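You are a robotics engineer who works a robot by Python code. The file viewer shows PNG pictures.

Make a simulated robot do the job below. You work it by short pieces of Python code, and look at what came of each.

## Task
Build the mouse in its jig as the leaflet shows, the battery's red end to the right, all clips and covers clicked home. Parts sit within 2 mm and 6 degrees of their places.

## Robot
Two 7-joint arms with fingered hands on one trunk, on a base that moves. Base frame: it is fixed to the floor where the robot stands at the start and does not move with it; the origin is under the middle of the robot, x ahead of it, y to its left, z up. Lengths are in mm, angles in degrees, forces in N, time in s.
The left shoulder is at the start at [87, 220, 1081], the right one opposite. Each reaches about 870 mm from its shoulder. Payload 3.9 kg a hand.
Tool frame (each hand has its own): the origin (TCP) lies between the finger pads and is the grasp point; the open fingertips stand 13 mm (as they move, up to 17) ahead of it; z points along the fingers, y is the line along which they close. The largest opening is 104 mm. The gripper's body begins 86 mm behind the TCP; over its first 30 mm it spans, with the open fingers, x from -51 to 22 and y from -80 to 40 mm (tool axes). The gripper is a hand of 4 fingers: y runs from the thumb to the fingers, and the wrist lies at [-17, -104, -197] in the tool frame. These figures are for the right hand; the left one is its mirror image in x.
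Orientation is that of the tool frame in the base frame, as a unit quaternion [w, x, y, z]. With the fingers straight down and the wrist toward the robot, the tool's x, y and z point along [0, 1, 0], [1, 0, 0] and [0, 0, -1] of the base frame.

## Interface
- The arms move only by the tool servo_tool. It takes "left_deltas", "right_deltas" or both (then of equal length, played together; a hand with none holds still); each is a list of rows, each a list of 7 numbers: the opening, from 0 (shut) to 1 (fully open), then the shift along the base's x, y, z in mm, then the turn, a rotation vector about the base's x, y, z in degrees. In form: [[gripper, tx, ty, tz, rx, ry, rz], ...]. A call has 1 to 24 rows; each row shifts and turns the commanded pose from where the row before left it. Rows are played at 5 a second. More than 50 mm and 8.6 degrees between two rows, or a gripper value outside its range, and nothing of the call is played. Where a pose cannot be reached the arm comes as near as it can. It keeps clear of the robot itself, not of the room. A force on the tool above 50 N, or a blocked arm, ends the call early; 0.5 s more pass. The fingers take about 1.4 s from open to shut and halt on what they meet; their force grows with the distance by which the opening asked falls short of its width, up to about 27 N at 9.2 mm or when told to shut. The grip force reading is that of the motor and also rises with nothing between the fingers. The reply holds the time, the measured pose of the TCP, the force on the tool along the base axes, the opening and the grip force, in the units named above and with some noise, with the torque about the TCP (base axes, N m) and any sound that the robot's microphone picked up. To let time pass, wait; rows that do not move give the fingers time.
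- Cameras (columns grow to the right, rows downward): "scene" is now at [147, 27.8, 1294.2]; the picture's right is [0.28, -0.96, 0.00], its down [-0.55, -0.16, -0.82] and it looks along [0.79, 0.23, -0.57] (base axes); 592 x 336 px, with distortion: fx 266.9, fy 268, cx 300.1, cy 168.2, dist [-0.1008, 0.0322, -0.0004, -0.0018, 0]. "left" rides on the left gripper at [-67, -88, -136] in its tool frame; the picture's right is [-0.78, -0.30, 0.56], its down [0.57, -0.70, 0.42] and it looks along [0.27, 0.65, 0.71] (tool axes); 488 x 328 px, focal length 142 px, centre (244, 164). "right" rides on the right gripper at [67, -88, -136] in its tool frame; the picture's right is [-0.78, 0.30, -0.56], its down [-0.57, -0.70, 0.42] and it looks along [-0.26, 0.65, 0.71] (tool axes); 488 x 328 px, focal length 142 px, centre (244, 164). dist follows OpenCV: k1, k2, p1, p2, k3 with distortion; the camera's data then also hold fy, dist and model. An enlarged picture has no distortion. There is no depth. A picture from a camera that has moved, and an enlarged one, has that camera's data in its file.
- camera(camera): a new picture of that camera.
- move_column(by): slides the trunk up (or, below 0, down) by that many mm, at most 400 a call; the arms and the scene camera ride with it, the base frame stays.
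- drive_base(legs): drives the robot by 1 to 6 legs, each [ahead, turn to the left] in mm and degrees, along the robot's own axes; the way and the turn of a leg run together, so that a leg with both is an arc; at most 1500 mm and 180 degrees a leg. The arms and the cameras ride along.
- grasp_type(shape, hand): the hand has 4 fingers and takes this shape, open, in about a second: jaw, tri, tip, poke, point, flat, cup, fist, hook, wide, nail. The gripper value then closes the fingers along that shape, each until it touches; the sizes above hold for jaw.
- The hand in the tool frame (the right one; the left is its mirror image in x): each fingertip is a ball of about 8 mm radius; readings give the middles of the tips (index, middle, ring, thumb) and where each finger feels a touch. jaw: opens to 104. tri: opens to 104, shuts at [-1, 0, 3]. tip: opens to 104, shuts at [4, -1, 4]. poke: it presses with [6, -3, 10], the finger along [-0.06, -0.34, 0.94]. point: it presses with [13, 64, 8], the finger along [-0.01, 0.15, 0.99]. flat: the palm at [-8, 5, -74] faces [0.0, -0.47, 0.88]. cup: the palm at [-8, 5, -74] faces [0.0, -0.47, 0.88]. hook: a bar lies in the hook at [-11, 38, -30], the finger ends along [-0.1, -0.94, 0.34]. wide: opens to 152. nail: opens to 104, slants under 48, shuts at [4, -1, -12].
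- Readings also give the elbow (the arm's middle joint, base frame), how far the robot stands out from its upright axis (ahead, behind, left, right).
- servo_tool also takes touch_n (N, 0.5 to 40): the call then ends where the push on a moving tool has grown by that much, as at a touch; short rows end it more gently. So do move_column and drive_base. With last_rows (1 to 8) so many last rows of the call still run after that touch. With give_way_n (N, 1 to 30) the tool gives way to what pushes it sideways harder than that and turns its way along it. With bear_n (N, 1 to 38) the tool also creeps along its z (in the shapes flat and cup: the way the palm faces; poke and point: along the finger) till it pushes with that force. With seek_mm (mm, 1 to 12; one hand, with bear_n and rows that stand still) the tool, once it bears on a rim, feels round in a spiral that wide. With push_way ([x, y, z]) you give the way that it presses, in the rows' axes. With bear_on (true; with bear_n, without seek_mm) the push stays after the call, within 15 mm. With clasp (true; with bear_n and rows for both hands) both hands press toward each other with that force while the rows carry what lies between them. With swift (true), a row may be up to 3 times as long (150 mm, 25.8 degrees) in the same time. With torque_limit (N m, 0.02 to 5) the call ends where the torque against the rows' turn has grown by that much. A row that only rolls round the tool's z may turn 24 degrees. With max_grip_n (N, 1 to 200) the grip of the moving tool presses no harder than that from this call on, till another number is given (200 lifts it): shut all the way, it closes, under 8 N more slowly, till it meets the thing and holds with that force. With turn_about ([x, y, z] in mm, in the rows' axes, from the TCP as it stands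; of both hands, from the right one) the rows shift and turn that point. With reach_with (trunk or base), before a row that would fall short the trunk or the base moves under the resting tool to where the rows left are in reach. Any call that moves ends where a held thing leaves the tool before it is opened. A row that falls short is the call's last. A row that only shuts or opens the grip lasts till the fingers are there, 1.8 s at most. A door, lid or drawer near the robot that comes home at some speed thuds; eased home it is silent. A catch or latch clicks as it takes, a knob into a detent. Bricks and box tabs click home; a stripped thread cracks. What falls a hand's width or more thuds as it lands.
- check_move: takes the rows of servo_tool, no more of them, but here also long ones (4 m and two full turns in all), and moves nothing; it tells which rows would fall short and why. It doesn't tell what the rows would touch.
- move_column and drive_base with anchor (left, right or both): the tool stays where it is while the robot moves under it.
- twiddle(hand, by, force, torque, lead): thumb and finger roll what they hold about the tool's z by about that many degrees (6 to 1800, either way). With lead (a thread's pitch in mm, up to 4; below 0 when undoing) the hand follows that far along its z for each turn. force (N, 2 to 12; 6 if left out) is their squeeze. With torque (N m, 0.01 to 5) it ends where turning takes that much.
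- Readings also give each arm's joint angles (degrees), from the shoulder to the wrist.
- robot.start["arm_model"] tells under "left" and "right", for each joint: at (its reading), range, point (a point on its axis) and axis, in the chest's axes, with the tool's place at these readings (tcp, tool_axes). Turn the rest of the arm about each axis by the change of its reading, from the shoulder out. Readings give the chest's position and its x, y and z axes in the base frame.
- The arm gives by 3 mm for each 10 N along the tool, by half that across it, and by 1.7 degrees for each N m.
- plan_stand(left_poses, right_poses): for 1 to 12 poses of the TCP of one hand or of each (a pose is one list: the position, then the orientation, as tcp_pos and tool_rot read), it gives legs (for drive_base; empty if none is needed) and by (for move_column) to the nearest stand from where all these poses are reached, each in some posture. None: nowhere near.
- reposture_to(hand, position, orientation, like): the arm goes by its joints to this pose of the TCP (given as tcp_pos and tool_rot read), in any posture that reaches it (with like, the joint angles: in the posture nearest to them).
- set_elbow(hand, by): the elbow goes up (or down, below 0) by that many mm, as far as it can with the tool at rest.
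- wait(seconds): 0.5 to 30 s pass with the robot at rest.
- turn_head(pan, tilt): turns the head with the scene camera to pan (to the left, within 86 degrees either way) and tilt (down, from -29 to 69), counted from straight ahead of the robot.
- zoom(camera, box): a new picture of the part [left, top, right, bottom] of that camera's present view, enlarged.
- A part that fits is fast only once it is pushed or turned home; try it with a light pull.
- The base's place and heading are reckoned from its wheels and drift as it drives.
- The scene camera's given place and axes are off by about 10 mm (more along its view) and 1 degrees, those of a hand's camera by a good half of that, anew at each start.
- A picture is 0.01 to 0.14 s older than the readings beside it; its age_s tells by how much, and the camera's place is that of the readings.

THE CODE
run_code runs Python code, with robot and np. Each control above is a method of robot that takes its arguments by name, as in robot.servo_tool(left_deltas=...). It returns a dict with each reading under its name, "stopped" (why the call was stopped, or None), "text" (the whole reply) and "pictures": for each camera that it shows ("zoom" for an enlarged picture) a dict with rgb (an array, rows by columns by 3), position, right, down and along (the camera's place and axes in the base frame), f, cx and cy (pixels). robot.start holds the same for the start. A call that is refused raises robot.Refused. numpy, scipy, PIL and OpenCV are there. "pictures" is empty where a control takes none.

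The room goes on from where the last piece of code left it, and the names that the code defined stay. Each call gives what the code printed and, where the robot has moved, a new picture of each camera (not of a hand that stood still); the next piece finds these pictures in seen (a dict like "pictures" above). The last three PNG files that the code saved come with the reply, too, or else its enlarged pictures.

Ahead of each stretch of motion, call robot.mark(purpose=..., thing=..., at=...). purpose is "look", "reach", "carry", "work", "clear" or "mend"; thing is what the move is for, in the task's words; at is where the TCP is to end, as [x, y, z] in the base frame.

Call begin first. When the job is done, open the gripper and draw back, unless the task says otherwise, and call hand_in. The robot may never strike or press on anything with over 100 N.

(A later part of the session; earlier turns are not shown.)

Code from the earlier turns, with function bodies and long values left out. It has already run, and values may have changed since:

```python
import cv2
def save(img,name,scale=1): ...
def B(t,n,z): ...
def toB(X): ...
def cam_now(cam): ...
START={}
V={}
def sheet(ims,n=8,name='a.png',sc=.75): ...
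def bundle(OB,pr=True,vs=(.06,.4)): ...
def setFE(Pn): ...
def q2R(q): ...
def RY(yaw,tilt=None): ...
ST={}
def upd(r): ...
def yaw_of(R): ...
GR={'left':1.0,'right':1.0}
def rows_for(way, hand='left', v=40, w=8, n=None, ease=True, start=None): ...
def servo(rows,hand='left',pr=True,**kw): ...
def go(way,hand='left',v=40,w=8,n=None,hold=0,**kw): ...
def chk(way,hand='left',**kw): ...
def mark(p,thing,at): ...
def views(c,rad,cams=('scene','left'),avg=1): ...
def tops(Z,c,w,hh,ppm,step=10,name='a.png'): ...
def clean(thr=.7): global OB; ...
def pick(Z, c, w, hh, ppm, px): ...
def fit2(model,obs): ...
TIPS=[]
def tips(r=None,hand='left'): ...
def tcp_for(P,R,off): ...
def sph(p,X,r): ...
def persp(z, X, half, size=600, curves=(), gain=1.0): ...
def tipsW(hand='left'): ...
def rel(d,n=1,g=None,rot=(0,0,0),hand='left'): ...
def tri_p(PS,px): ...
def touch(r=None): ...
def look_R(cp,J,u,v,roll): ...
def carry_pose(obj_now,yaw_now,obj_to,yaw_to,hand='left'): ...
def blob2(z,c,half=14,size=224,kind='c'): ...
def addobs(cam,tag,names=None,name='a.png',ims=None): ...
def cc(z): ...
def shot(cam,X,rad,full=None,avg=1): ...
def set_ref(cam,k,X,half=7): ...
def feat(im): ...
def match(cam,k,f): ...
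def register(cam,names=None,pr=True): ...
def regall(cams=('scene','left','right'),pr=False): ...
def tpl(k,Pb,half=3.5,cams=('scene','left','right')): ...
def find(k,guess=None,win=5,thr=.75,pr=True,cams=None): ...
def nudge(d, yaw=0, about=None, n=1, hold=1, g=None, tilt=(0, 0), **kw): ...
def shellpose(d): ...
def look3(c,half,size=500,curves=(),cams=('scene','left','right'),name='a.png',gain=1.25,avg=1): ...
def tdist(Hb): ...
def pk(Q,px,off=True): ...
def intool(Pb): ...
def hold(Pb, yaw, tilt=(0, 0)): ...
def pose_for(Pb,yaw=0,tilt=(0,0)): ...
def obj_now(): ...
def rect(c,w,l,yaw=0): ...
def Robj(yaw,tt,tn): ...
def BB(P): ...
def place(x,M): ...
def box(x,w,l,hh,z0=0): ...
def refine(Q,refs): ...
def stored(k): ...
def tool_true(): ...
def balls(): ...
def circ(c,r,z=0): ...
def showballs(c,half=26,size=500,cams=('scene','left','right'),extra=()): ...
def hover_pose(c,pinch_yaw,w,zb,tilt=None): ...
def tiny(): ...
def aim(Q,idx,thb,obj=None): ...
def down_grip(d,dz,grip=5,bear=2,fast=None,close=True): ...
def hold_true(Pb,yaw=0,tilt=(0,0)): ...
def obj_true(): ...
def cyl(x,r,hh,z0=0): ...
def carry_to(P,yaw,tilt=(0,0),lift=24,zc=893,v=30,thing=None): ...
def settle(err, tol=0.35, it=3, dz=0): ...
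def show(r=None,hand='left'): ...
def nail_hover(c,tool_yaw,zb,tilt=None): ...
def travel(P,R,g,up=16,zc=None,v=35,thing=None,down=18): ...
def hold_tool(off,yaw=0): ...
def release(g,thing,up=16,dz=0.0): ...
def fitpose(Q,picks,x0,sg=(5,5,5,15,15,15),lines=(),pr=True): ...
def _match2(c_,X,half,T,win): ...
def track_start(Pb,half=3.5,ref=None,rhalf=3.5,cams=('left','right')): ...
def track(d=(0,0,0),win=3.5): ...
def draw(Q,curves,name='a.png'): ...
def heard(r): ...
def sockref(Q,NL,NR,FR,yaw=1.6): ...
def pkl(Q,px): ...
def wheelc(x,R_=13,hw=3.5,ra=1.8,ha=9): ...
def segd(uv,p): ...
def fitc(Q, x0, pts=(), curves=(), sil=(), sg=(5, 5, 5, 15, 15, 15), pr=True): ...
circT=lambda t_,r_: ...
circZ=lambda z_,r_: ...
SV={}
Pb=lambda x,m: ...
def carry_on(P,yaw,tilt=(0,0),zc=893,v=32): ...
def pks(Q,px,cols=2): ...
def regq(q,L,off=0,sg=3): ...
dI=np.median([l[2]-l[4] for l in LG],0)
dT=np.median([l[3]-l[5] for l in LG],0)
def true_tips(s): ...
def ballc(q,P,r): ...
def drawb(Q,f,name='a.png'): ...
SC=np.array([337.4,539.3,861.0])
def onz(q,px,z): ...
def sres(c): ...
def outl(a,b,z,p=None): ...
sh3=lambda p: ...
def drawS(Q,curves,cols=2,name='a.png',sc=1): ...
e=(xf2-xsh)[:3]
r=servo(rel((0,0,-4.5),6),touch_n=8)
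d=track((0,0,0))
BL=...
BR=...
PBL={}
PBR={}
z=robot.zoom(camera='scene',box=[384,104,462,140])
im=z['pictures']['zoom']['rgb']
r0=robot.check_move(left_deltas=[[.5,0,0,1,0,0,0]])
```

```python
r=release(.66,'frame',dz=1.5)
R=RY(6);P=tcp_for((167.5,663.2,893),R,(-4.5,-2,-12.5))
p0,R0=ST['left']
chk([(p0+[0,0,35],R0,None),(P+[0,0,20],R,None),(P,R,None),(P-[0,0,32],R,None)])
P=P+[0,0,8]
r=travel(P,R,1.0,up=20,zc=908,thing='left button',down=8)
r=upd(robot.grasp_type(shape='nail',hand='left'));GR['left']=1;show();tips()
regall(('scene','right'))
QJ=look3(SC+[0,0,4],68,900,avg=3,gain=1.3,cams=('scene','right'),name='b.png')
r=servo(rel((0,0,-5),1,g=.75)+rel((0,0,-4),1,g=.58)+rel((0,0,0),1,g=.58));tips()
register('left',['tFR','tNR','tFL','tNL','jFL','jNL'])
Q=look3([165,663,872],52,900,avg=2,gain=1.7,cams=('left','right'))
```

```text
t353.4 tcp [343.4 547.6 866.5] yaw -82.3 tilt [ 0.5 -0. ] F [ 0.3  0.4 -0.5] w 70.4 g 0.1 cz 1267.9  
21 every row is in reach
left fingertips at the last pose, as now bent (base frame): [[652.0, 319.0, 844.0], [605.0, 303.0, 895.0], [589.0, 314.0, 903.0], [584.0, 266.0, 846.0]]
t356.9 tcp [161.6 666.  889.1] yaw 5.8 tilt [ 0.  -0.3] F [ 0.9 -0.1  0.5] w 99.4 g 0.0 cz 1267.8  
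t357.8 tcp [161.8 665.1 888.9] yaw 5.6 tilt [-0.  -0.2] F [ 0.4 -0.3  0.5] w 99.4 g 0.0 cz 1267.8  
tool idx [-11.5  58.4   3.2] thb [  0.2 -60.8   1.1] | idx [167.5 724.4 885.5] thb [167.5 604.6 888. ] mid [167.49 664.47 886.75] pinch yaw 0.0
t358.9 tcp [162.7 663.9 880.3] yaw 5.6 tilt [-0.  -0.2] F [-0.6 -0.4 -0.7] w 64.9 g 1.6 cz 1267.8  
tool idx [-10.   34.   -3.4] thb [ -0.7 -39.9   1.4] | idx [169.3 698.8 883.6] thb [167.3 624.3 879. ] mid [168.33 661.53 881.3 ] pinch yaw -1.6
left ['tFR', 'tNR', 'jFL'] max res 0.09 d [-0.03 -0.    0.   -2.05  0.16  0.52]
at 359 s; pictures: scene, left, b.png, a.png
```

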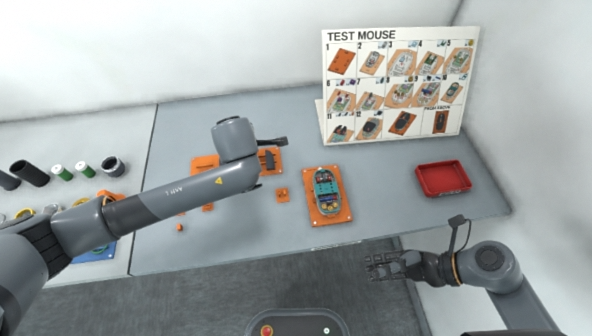

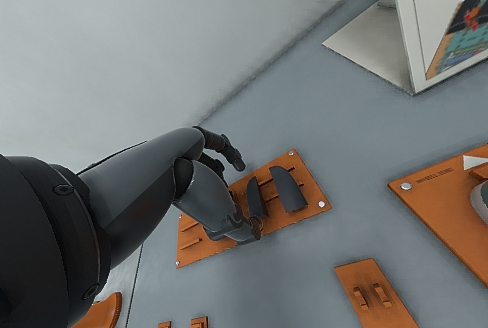

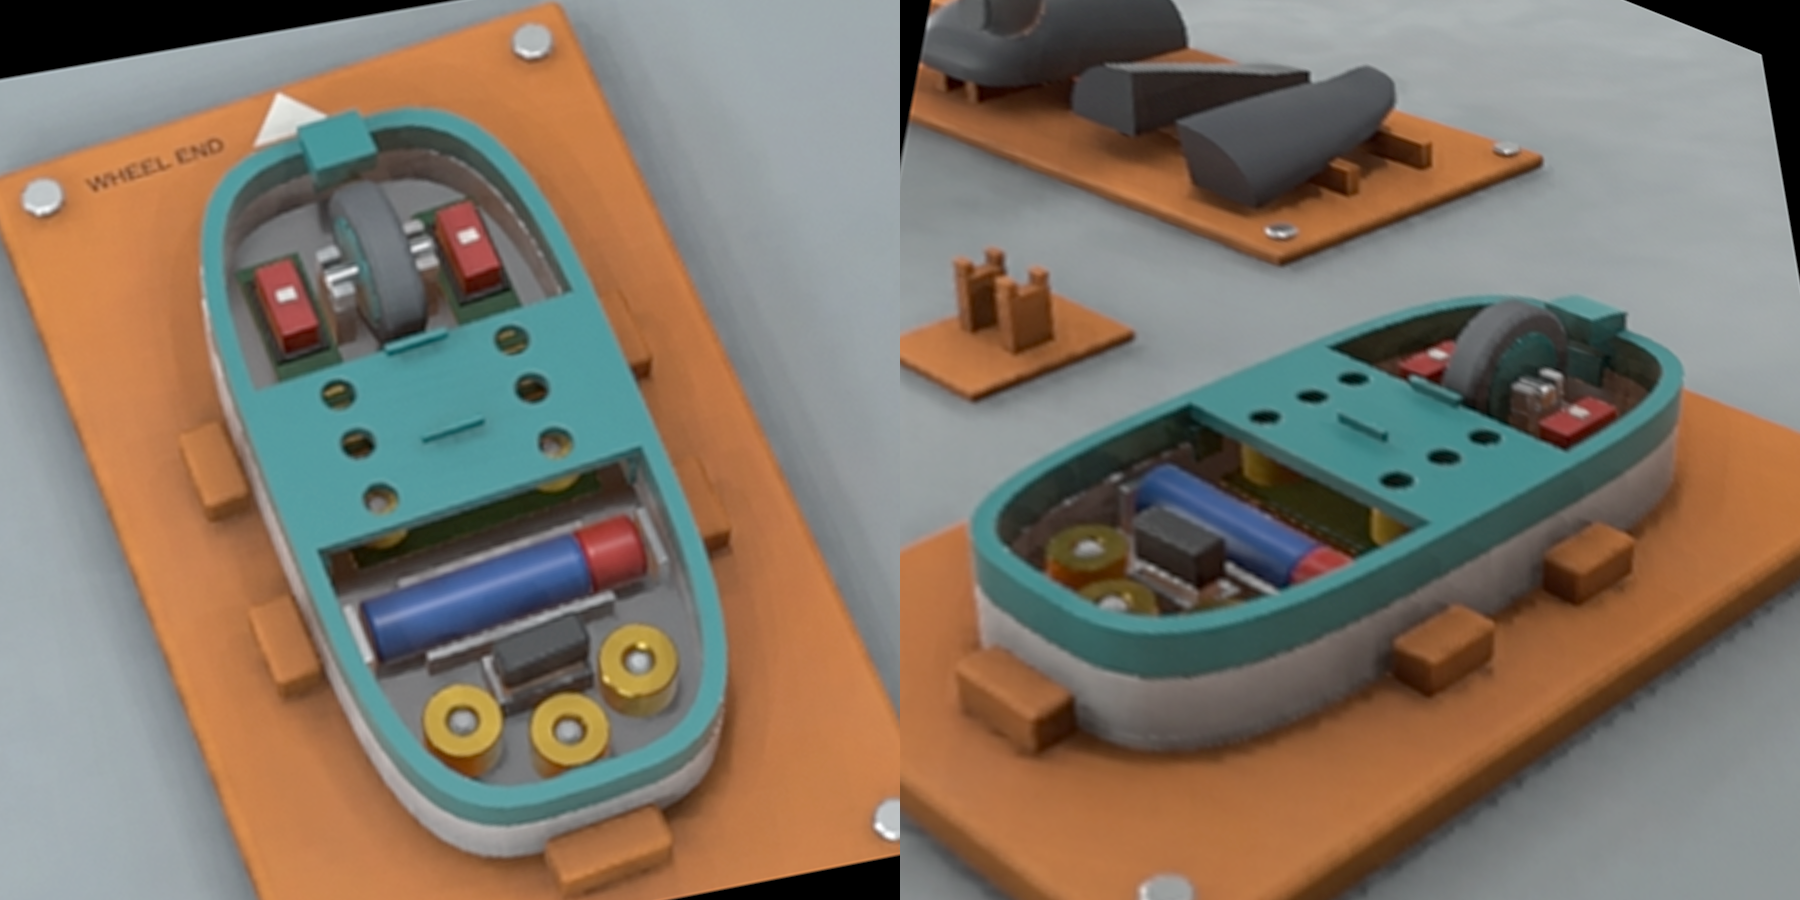

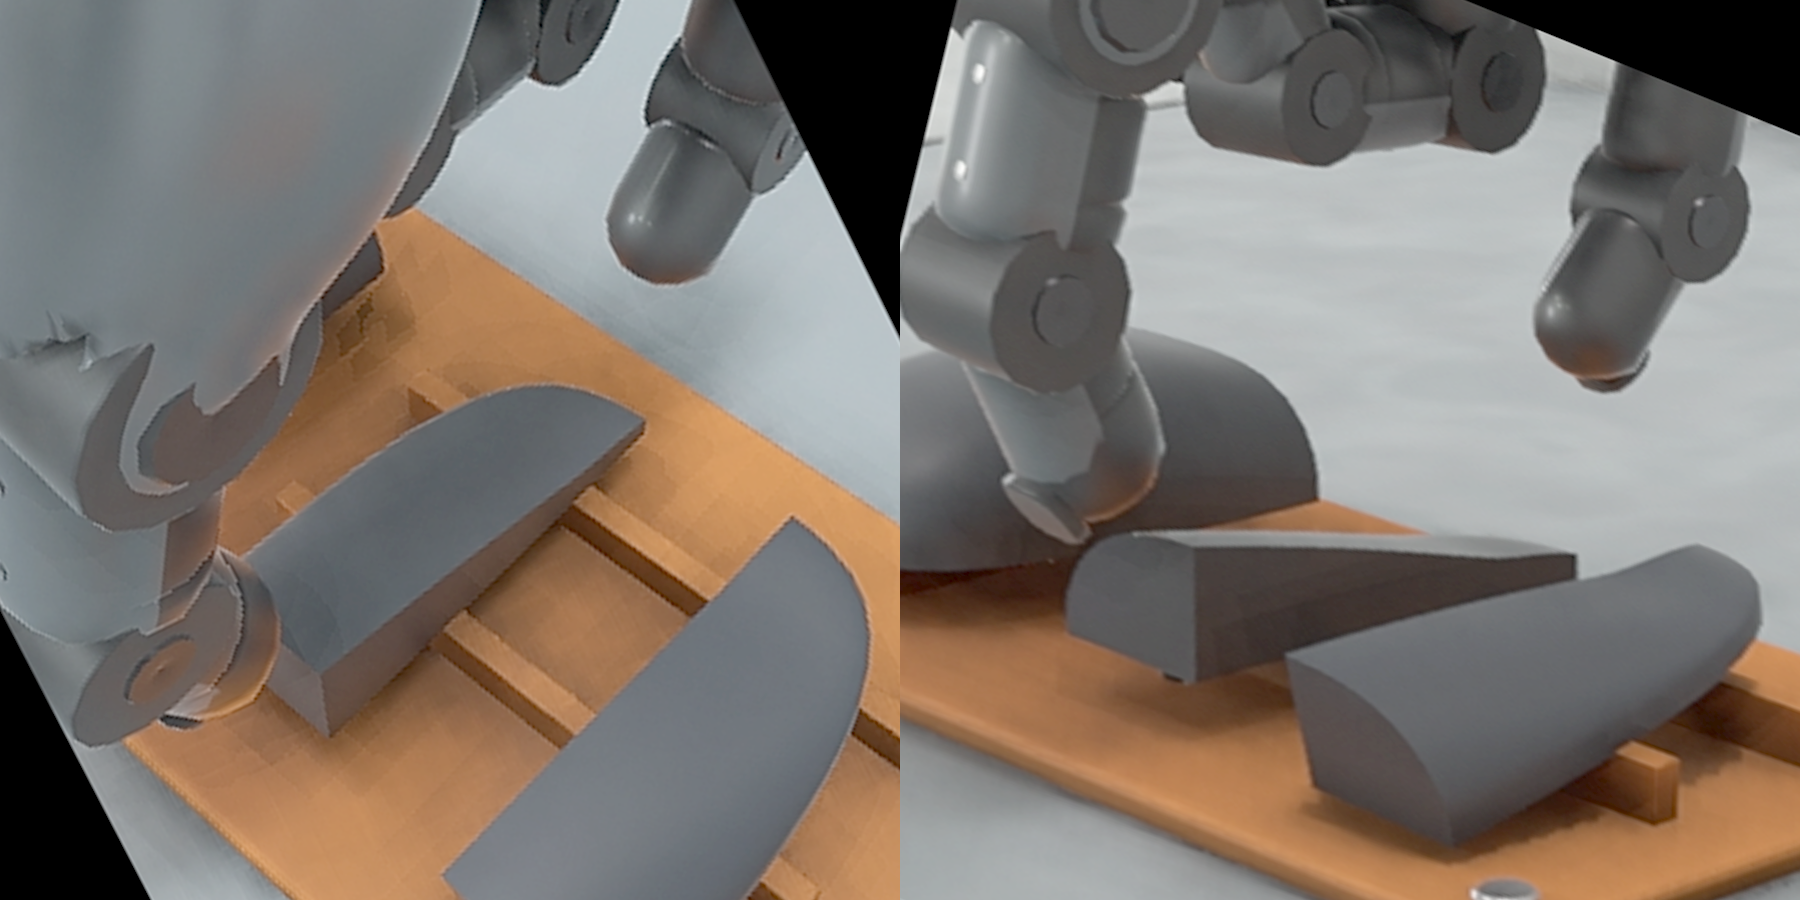

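```python
import inspect
r=upd(robot.wait(seconds=0.5));show(r);tips()
print(r['left_fingertips'])
Q=look3([165,663,868],48,900,cams=('left','right'))
print(TIPS[-40:])
```

```text
t359.4 tcp [162.5 664.  880.3] yaw 5.6 tilt [-0.  -0.2] F [-0.3 -0.5  0.3] w 63.2 g 5.3 cz 1267.8  
tool idx [-10.   35.3  -1.9] thb [ -1.2 -37.2  -2.5] | idx [169.  700.1 882.1] thb [167.3 627.1 882.9] mid [168.17 663.59 882.5 ] pinch yaw -1.3
[[-10.0, 35.3, -1.9], [11.1, -2.9, -46.7], [30.3, -8.0, -55.6], [-1.2, -37.2, -2.5]]
[(5.0, array([ -8.3,   6.6, -12. ]), array([ -0.7, -12.7, -13.7])), (21.2, array([ -8.7,  17.3, -11.5]), array([  0.7, -18.8, -12.9])), (4.8, array([ -8.5,   6.5, -12.1]), array([ -0.8, -12.7, -14.6])), (22.9, array([ -8.6,  17.8, -12.2]), array([ -0.2, -20. , -13.7])), (8.8, array([ -7. ,   9.3, -11.9]), array([ -0.7, -15.3, -14.1])), (22.7, array([ -9.4,  19. , -11.8]), array([ -0.8, -19.4, -12.6])), (23.4, array([ -8.7,  19. , -11.9]), array([ -0.8, -19.4, -12.6])), (9.5, array([ -8.5,   9.4, -12.3]), array([ -0.9, -15.6, -13.6])), (7.2, array([ -8.5,   9.4, -12.3]), array([ -0.7, -15.3, -13.3])), (19.1, array([ -8.9,  16.2, -11.8]), array([ -0.3, -17. , -12.4])), (19.1, array([ -8.9,  16.2, -11.8]), array([ -0.3, -17. , -12.4])), (6.4, array([ -8.1,   8.4, -10.9]), array([  0. , -14.5, -12.8])), (5.4, array([ -7.5,   8.8, -10.8]), array([  0. , -14.5, -12.8])), (17.7, array([ -9.2,  15. , -12.4]), array([  0.4, -17. , -13.6])), (2.8, array([ -7.9,   7.2, -12.3]), array([  0.2, -10.1, -12.8])), (2.9, array([ -7.9,   7.2, -12.3]), array([  0.2, -10.1, -12.8])), (17.2, array([ -8.7,  15.2, -11.8]), array([  0.1, -16.9, -12.7])), (4.9, array([ -8. ,   8.3, -12. ]), array([ -0.4, -12.9, -12.9])), (4.7, array([ -8. ,   8.3, -12. ]), array([ -0.4, -12.9, -12.9])), (17.2,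 array([ -9.3,  16.2, -11.9]), array([  0.7, -17.1, -12. ])), (5.3, array([ -8.6,   9. , -11.3]), array([  0.8, -13.1, -12.3])), (4.6, array([ -8.1,   8.8, -10.8]), array([  0. , -12.3, -12.6])), (17.7, array([ -8.9,  14.2, -12.7]), array([  0.4, -16.1, -13.5])), (4.3, array([ -7.7,   8.9, -11.5]), array([ -0.1, -12.9, -13.5])), (5.0, array([ -7.7,   8.9, -11.5]), array([  0.8, -11.7, -13.4])), (44.8, array([-10.7,  29.1, -12.4]), array([  0.3, -31.2, -12.2])), (37.2, array([-10.6,  24.6, -12. ]), array([ -1.2, -28.1, -13.3])), (36.9, array([ -9.5,  24.8, -12.3]), array([  0.4, -28. , -12.9])), (19.4, array([ -8.9,  15.7, -11.8]), array([ -0.1, -17.8, -12.9])), (8.9, array([ -7.8,  10. , -12.1]), array([ -1.5, -14.7, -13.2])), (8.2, array([ -8.1,   8.5, -12. ]), array([  0.1, -14.6, -13.1])), (94.2, array([-12.2,  53.9,   3.7]), array([ -0.1, -60.6,   0.7])), (69.5, array([-11.5,  41.1,   4.3]), array([ -0.1, -42.9,   2.1])), (69.6, array([-11.5,  41.1,   4.3]), array([ -0.1, -42.9,   2.1])), (53.7, array([-9.4, 31.2,  4.3]), array([  0. , -38.3,   3.3])), (53.6, array([-9.4, 31.2,  4.3]), array([  0. , -38.3,   3.3])), (53.6, array([-10. ,  31. ,   5.7]), array([  0. , -38.3,   3.3])), (99.4, array([-11.5,  58.4,   3.2]), array([  0.2, -60.8,   1.1])), (64.9, array([-10. ,  34. ,  -3.4]), array([ -0.7, -39.9,   1.4])), (63.2, array([-10. ,  35.3,  -1.9]), array([ -1.2, -37.2,  -2.5]))]
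at 359 s; pictures: scene, a.png
```

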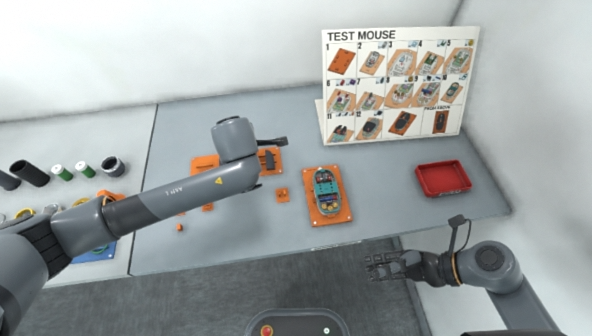

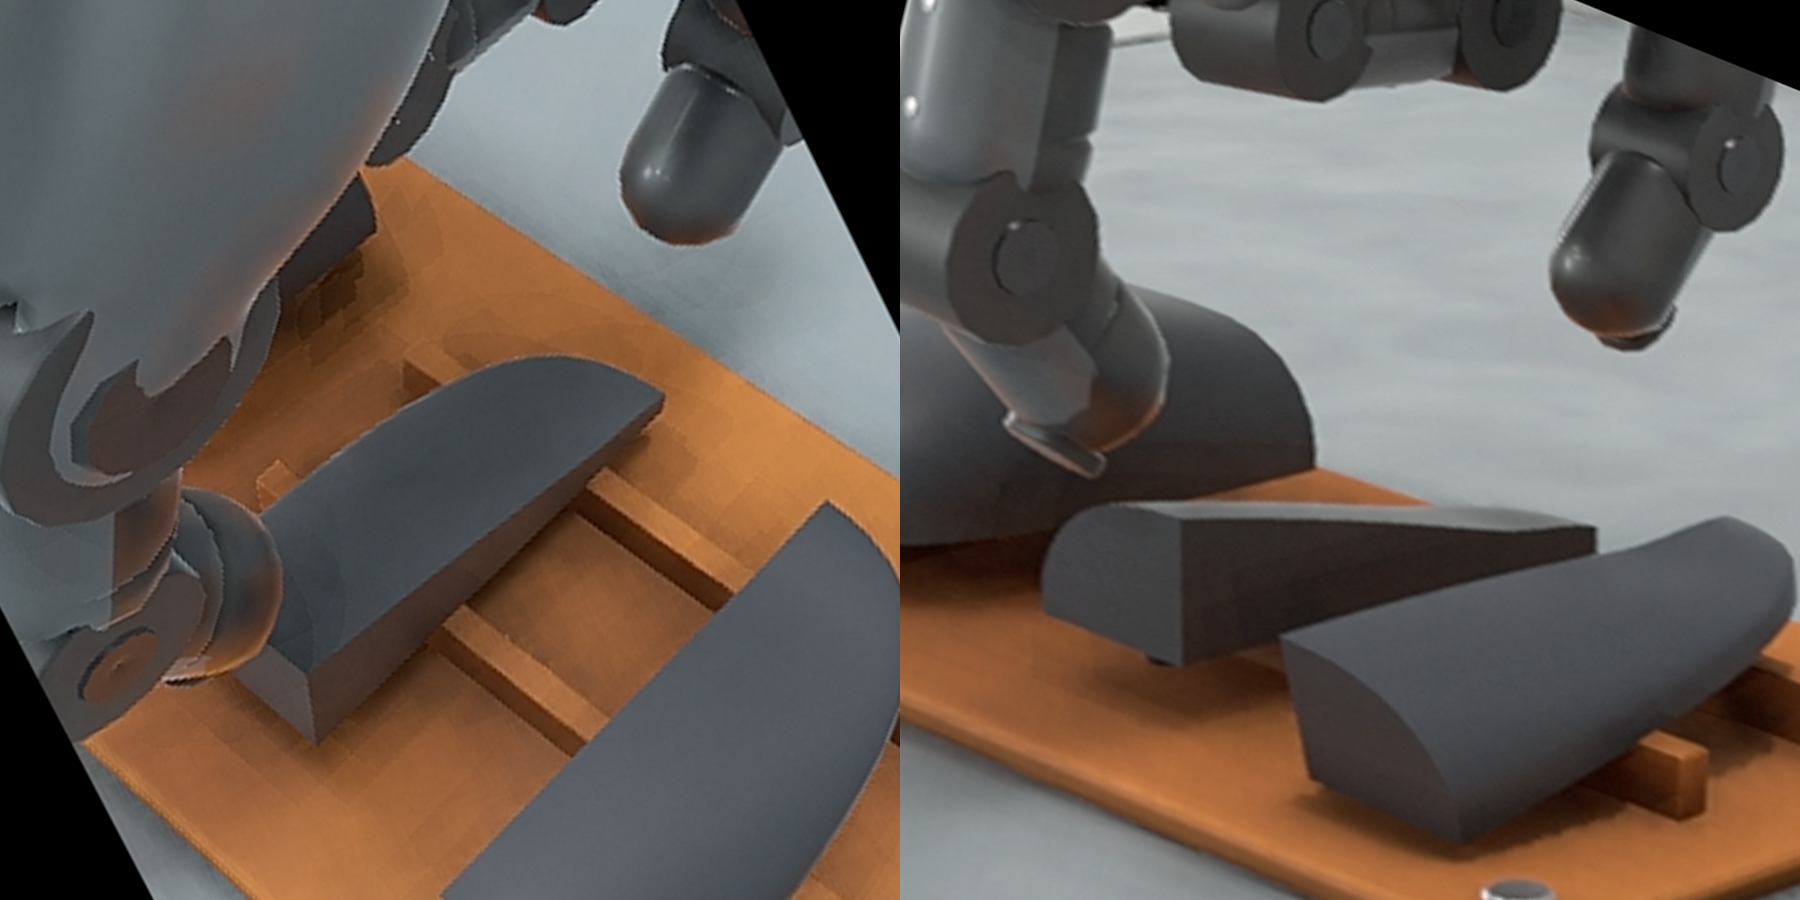

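```python
print(dI,dT)
aim(Q,[(682,183),(1610,275)],[(195,590),(1095,380)])
for nm,px in dict(rit=[(311,672),(1183,517)],rib=[(316,742),(1183,665)],nit=[(664,395),(1595,527)],nib=[(661,413),(1595,553)],tn=[(200,683),(1103,467)]).items(): print(nm,pk(Q,px))
QI=look3([168,699,879],14,600,cams=('left','right'),name=None,avg=2)
QT=look3([167,628,879],14,600,cams=('left','right'),name=None,avg=2)
save(np.vstack([np.hstack([q['rgb'] for q in QI]),np.hstack([q['rgb'] for q in QT])]),'b.png')
print([toB(q['position']).round(0) for q in Q])
```

```text
[ 1.10811426 -3.26480766 -0.51909007] [-0.15478031 -2.11396404 -1.31876984]
idx [166.46 699.61 881.5 ] 0.23 thb [164.93 628.55 881.84] 0.25 mid [165.7  664.08 881.67] yaw -1.2 gap 56.4 | vs reading [-2.5  0.5 -0.8] true tool [-9.3 34.3 -0.6] [ -0.8 -36.3  -0.7]
rit (array([172.65, 634.02, 868.04]), 0.11)
rib (array([172.2 , 633.96, 852.11]), 0.06)
nit (array([172.36, 692.6 , 855.2 ]), 0.11)
nib (array([172.67, 692.24, 852.32]), 0.02)
tn (array([169.24, 625.04, 874.36]), 1.06)
[array([ 236.,  584., 1017.]), array([ 516.,  357., 1001.])]
at 359 s; pictures: b.png
```

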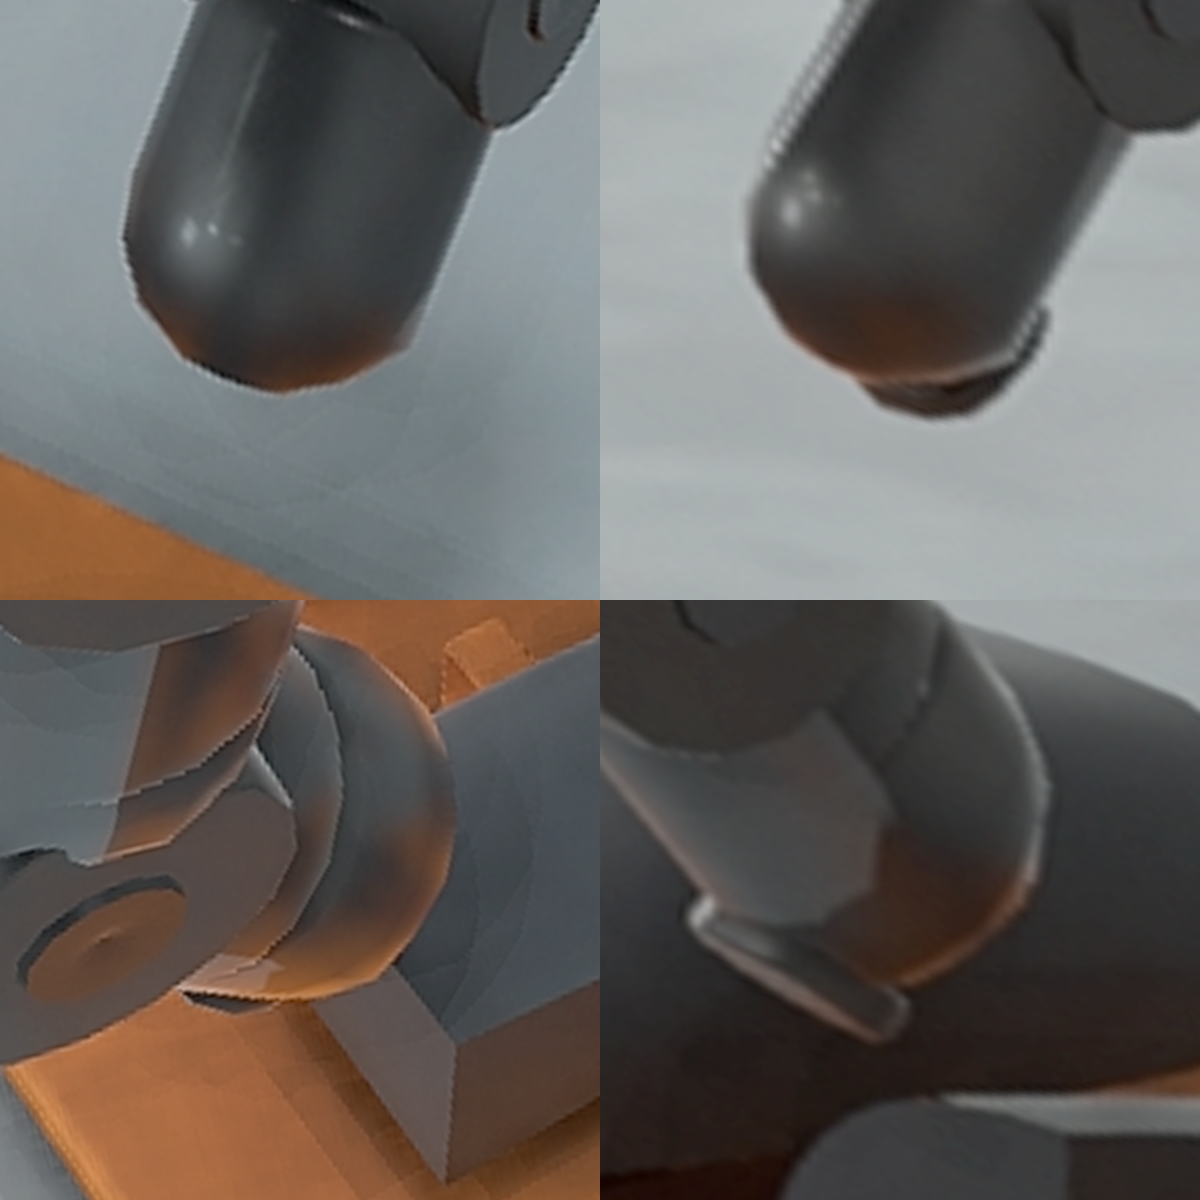

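```python
R=RY(5.6,(-4.5,0,0));P=tcp_for((167.3,662.6,860.1+5),R,(-4.5,-4.5,2.8))
mark('reach','left button',P-[0,0,5])
r=upd(robot.grasp_type(shape='tip',hand='left'));GR['left']=1;show(r)
r=go([(ST['left'][0]*.5+P*.5,R,.70),(P,R,.66)],v=5,hold=2);tips()
regall(('right',));register('left',['tFL','tFR','tNL','tNR','jFL','jNL'])
Q=look3([167,663,862],52,900,cams=('left','right'))
```

```text
t360.3 tcp [162.5 664.1 880.3] yaw 5.6 tilt [-0.  -0.2] F [ 0.1  0.2 -0.5] w 102.2 g 0.2 cz 1267.8  
t361.8 tcp [161.1 667.2 868.1] yaw 5.6 tilt [ 0.2 -4.5] F [-0.3 -0.3 -0.5] w 70.0 g 0.0 cz 1267.8  
tool idx [-10.7  41.4   3.3] thb [  0.1 -42.8   2.9] | idx [167.7 709.1 861.5] thb [165.2 624.5 868.5] mid [166.48 666.78 865.04] pinch yaw -1.7
left ['tFR', 'tNR', 'jFL'] max res 0.08 d [-0.01 -0.01  0.02 -2.77  0.24  1.4 ]
at 362 s; pictures: scene, left, a.png
```

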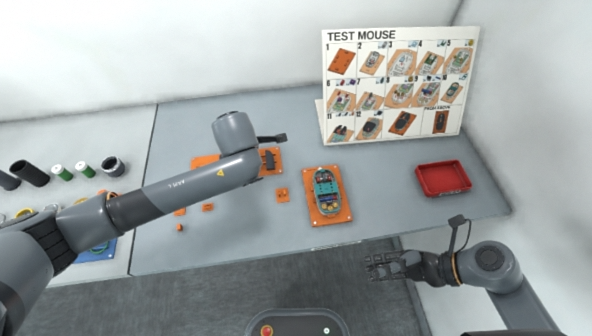

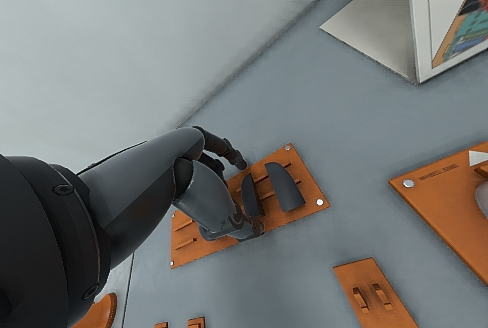

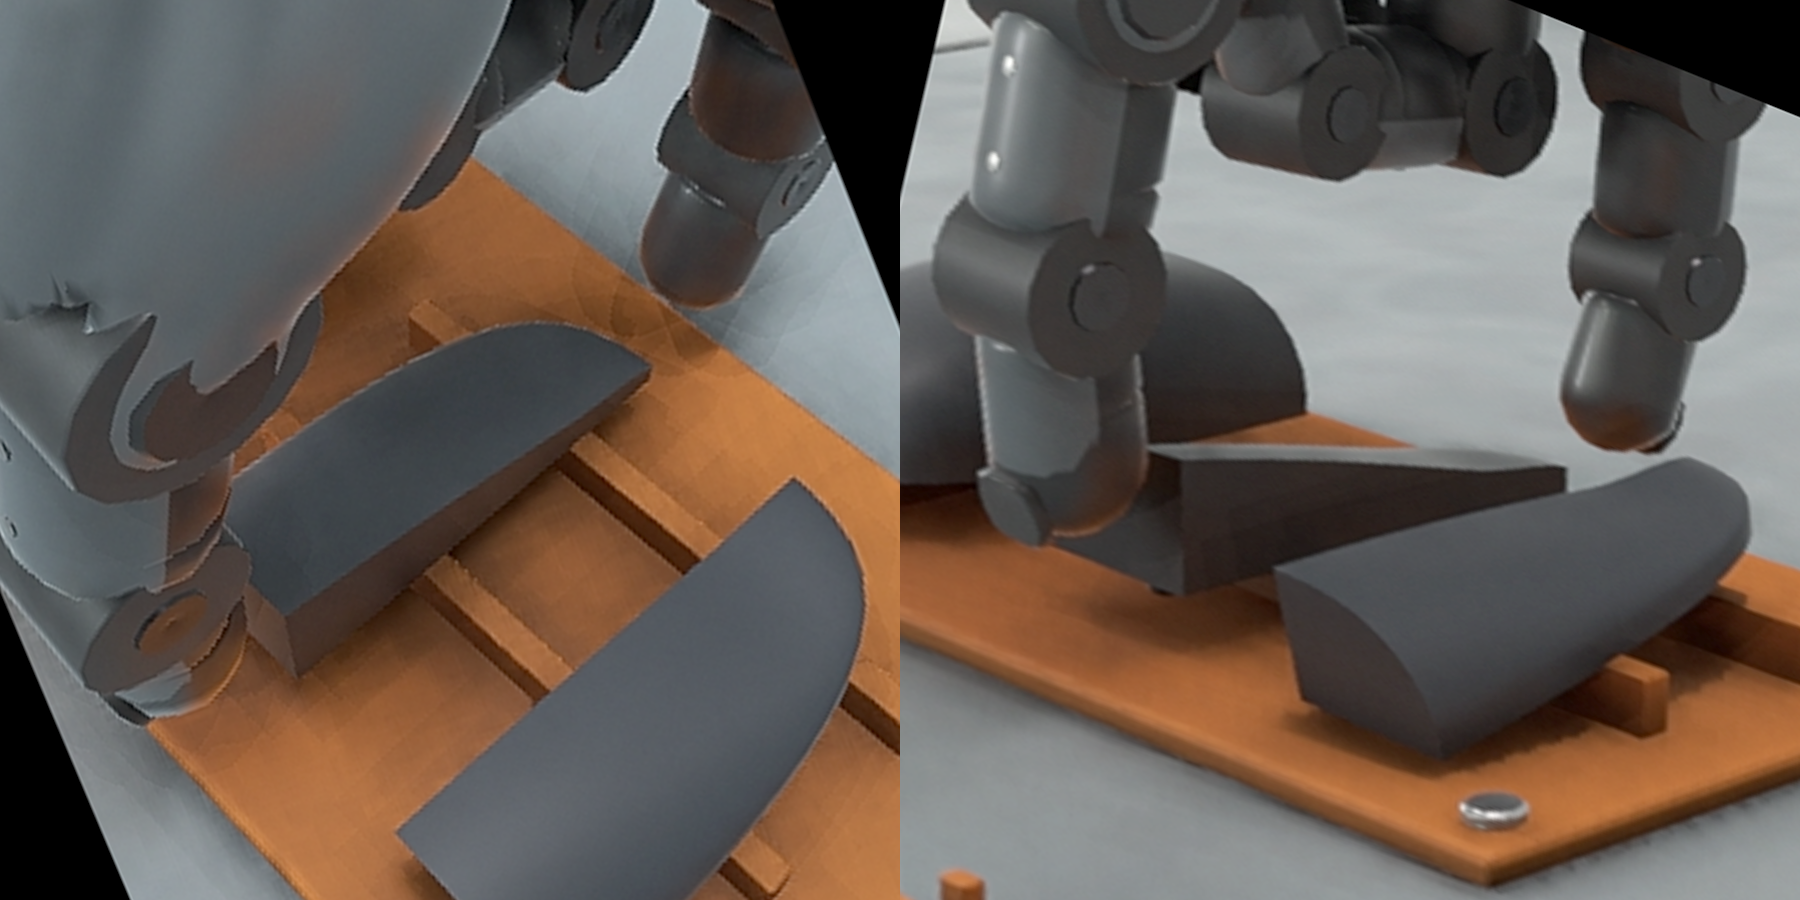

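```python
aim(Q,[(694,252),(1617,396)],[(165,635),(1075,465)])
for nm,px in dict(rit=[(286,613),(1183,460)],rib=[(298,679),(1185,596)],nit=[(651,362),(1566,467)],nib=[(648,380),(1565,492)]).items(): print(nm,pk(Q,px))
print(true_tips(np.zeros(3)))
QI=look3([167,706,860],14,600,cams=('left','right'),name=None,avg=2)
QT=look3([166,626,866],14,600,cams=('left','right'),name=None,avg=2)
save(np.vstack([np.hstack([q['rgb'] for q in QI]),np.hstack([q['rgb'] for q in QT])]),'b.png')
```

```text
idx [166.16 707.26 859.96] 0.03 thb [165.72 623.71 867.82] 0.29 mid [165.94 665.48 863.89] yaw -0.3 gap 69.2 | vs reading [-0.5 -1.3 -1.1] true tool [-11.7  38.3   5.5] [ -3.  -45.1   4.1]
rit (array([172.22, 634.08, 867.76]), 0.05)
rib (array([172.49, 633.85, 852.11]), 0.01)
nit (array([171.83, 693.34, 854.99]), 0.13)
nib (array([172.26, 692.8 , 852.06]), 0.12)
(array([166.95261996, 705.75135951, 862.32275141]), array([165.58681336, 622.51302291, 870.0085746 ]))
at 362 s; pictures: b.png
```

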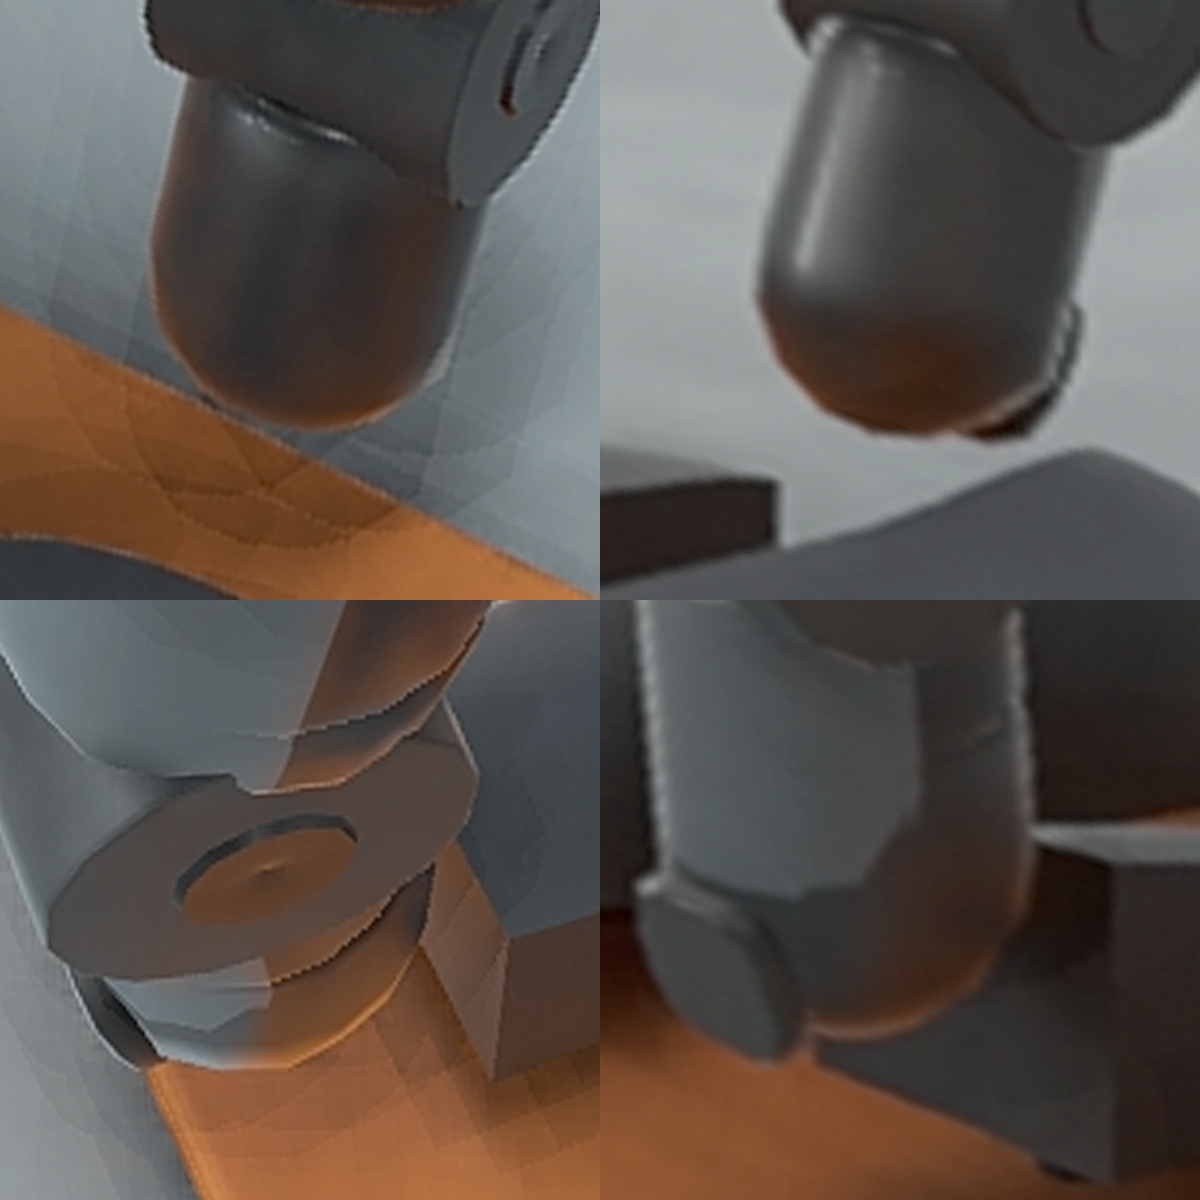

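```python
r=nudge((2.1,-2.7,-4.9),n=3,hold=1);tips();touch()
regall(('right',));register('left',['tFL','tFR','tNL','tNR','jFL','jNL'])
Q=look3([167,663,860],52,900,cams=('left','right'))
```

```text
t362.7 tcp [164.9 663.6 861.4] yaw 5.6 tilt [ 0.2 -4.5] F [ 0.6  0.6 -0.2] w 70.4 g 0.1 cz 1267.8  
   asked [ 2.1 -2.7 -4.9] read [ 3.75 -3.62 -6.7 ]
tool idx [-10.7  41.4   3.3] thb [  0.1 -42.8   2.9] | idx [171.5 705.4 854.8] thb [169.  620.9 861.8] mid [170.24 663.16 858.34] pinch yaw -1.7
[]
left ['tFR', 'tNR', 'jFL'] max res 0.09 d [ 0.01  0.    0.03 -2.17 -0.1   0.53]
at 363 s; pictures: scene, left, a.png
```

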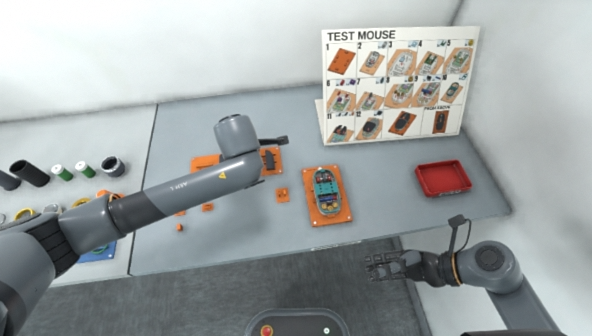

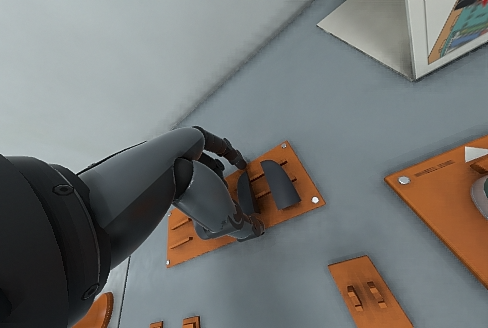

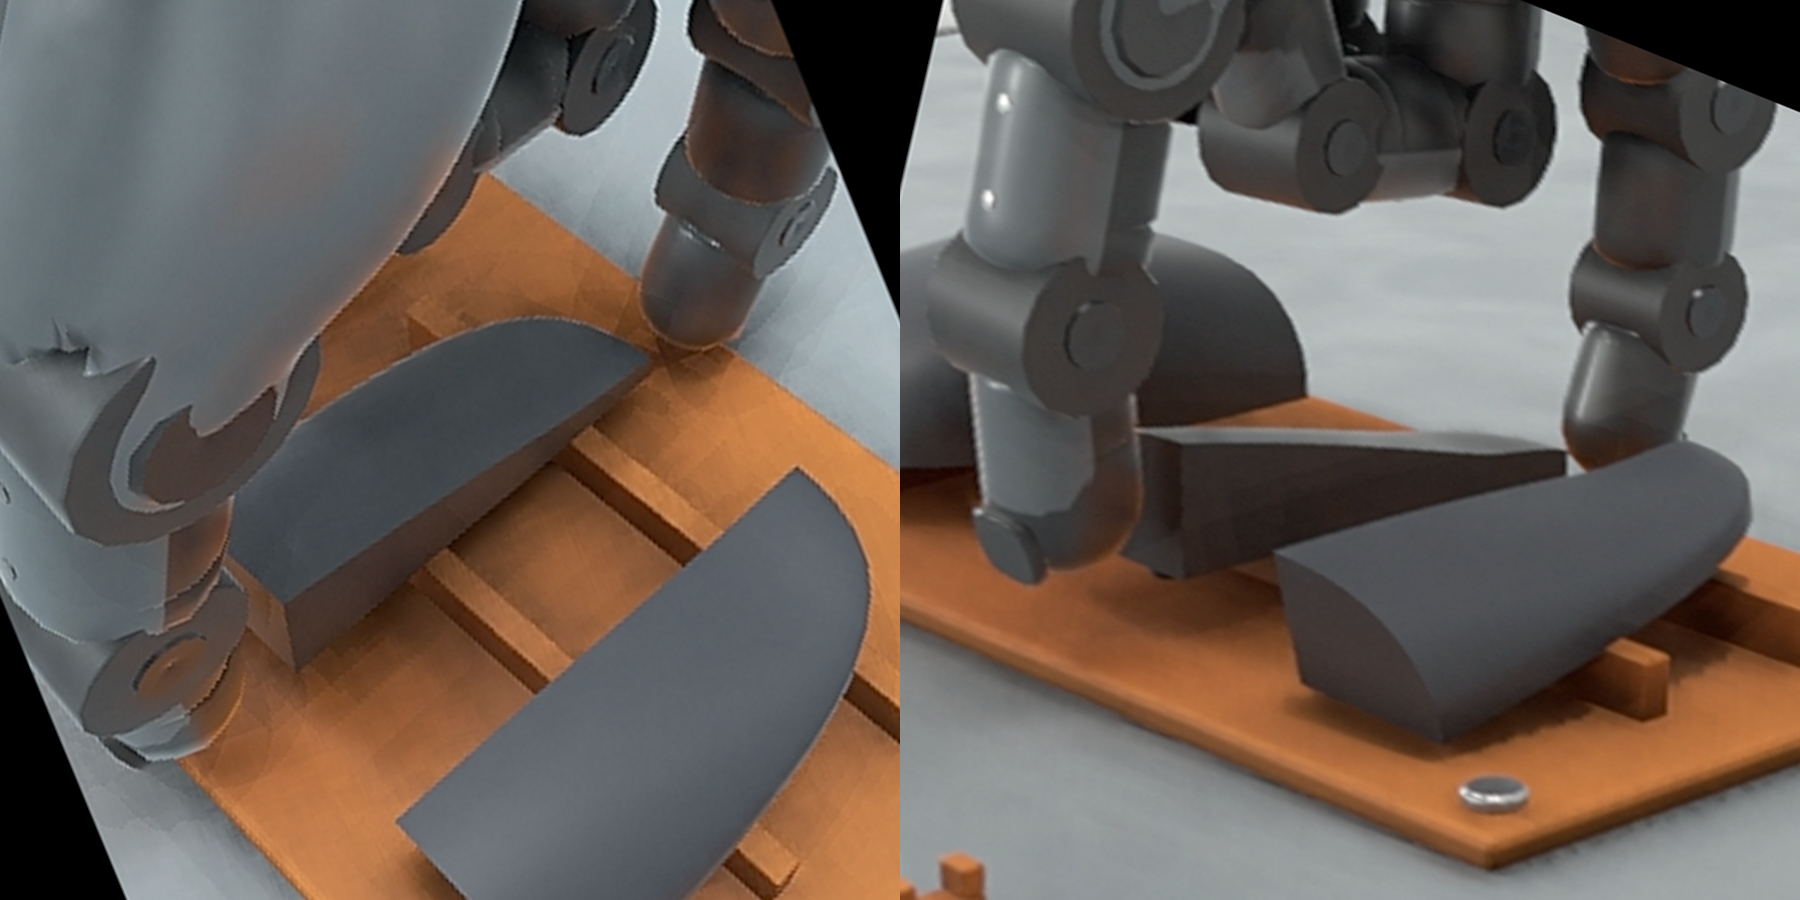

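```python
aim(Q,[(694,294),(1618,425)],[(163,677),(1070,502)])
for nm,px in dict(rit=[(285,603),(1181,443)],rib=[(297,670),(1183,579)],nit=[(652,354),(1566,452)]).items(): print(nm,pk(Q,px))
```

```text
idx [169.22 704.5  855.38] 0.06 thb [168.25 620.97 862.86] 0.32 mid [168.74 662.74 859.12] yaw -0.7 gap 69.2 | vs reading [-1.5 -0.4  0.8] true tool [-10.1  39.6   3.7] [ -1.  -43.8   2.8]
rit (array([172.55, 633.73, 867.93]), 0.18)
rib (array([172.34, 633.88, 852.12]), 0.12)
nit (array([171.54, 693.66, 854.68]), 0.19)
at 363 s; pictures: none, as the robot has not moved
```

```python
mark('reach','left button',ST['left'][0])
r=servo(rel((-1.2,0,0),1)+rel((0,0,0),1,g=0.0)+rel((0,0,0),2,g=0.0),max_grip_n=5);tips();touch()
regall(('right',));register('left',['tFL','tFR','tNL','tNR','jFL','jNL'])
Q=look3([167,663,860],52,900,cams=('left','right'))
```

```text
t364.7 tcp [164.2 664.4 861.5] yaw 5.6 tilt [ 0.2 -4.5] F [-0.   0.1  0.3] w 56.5 g 4.5 cz 1267.8  
tool idx [-10.3  32.8   4.2] thb [  0.8 -37.6   2.9] | idx [171.2 697.7 854.7] thb [167.1 626.8 861.5] mid [169.14 662.23 858.12] pinch yaw -3.4
['left_mean force: [-0.09, 0.02, 0.02]', 'left_touch: [[-9.7, 27.3, 6.2], -, -, [0.1, -31.3, 2.7]]']
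left ['tFR', 'tNR', 'jFL'] max res 0.07 d [ 0.03 -0.01  0.05 -2.35 -0.28  1.9 ]
at 365 s; pictures: scene, left, a.png
```

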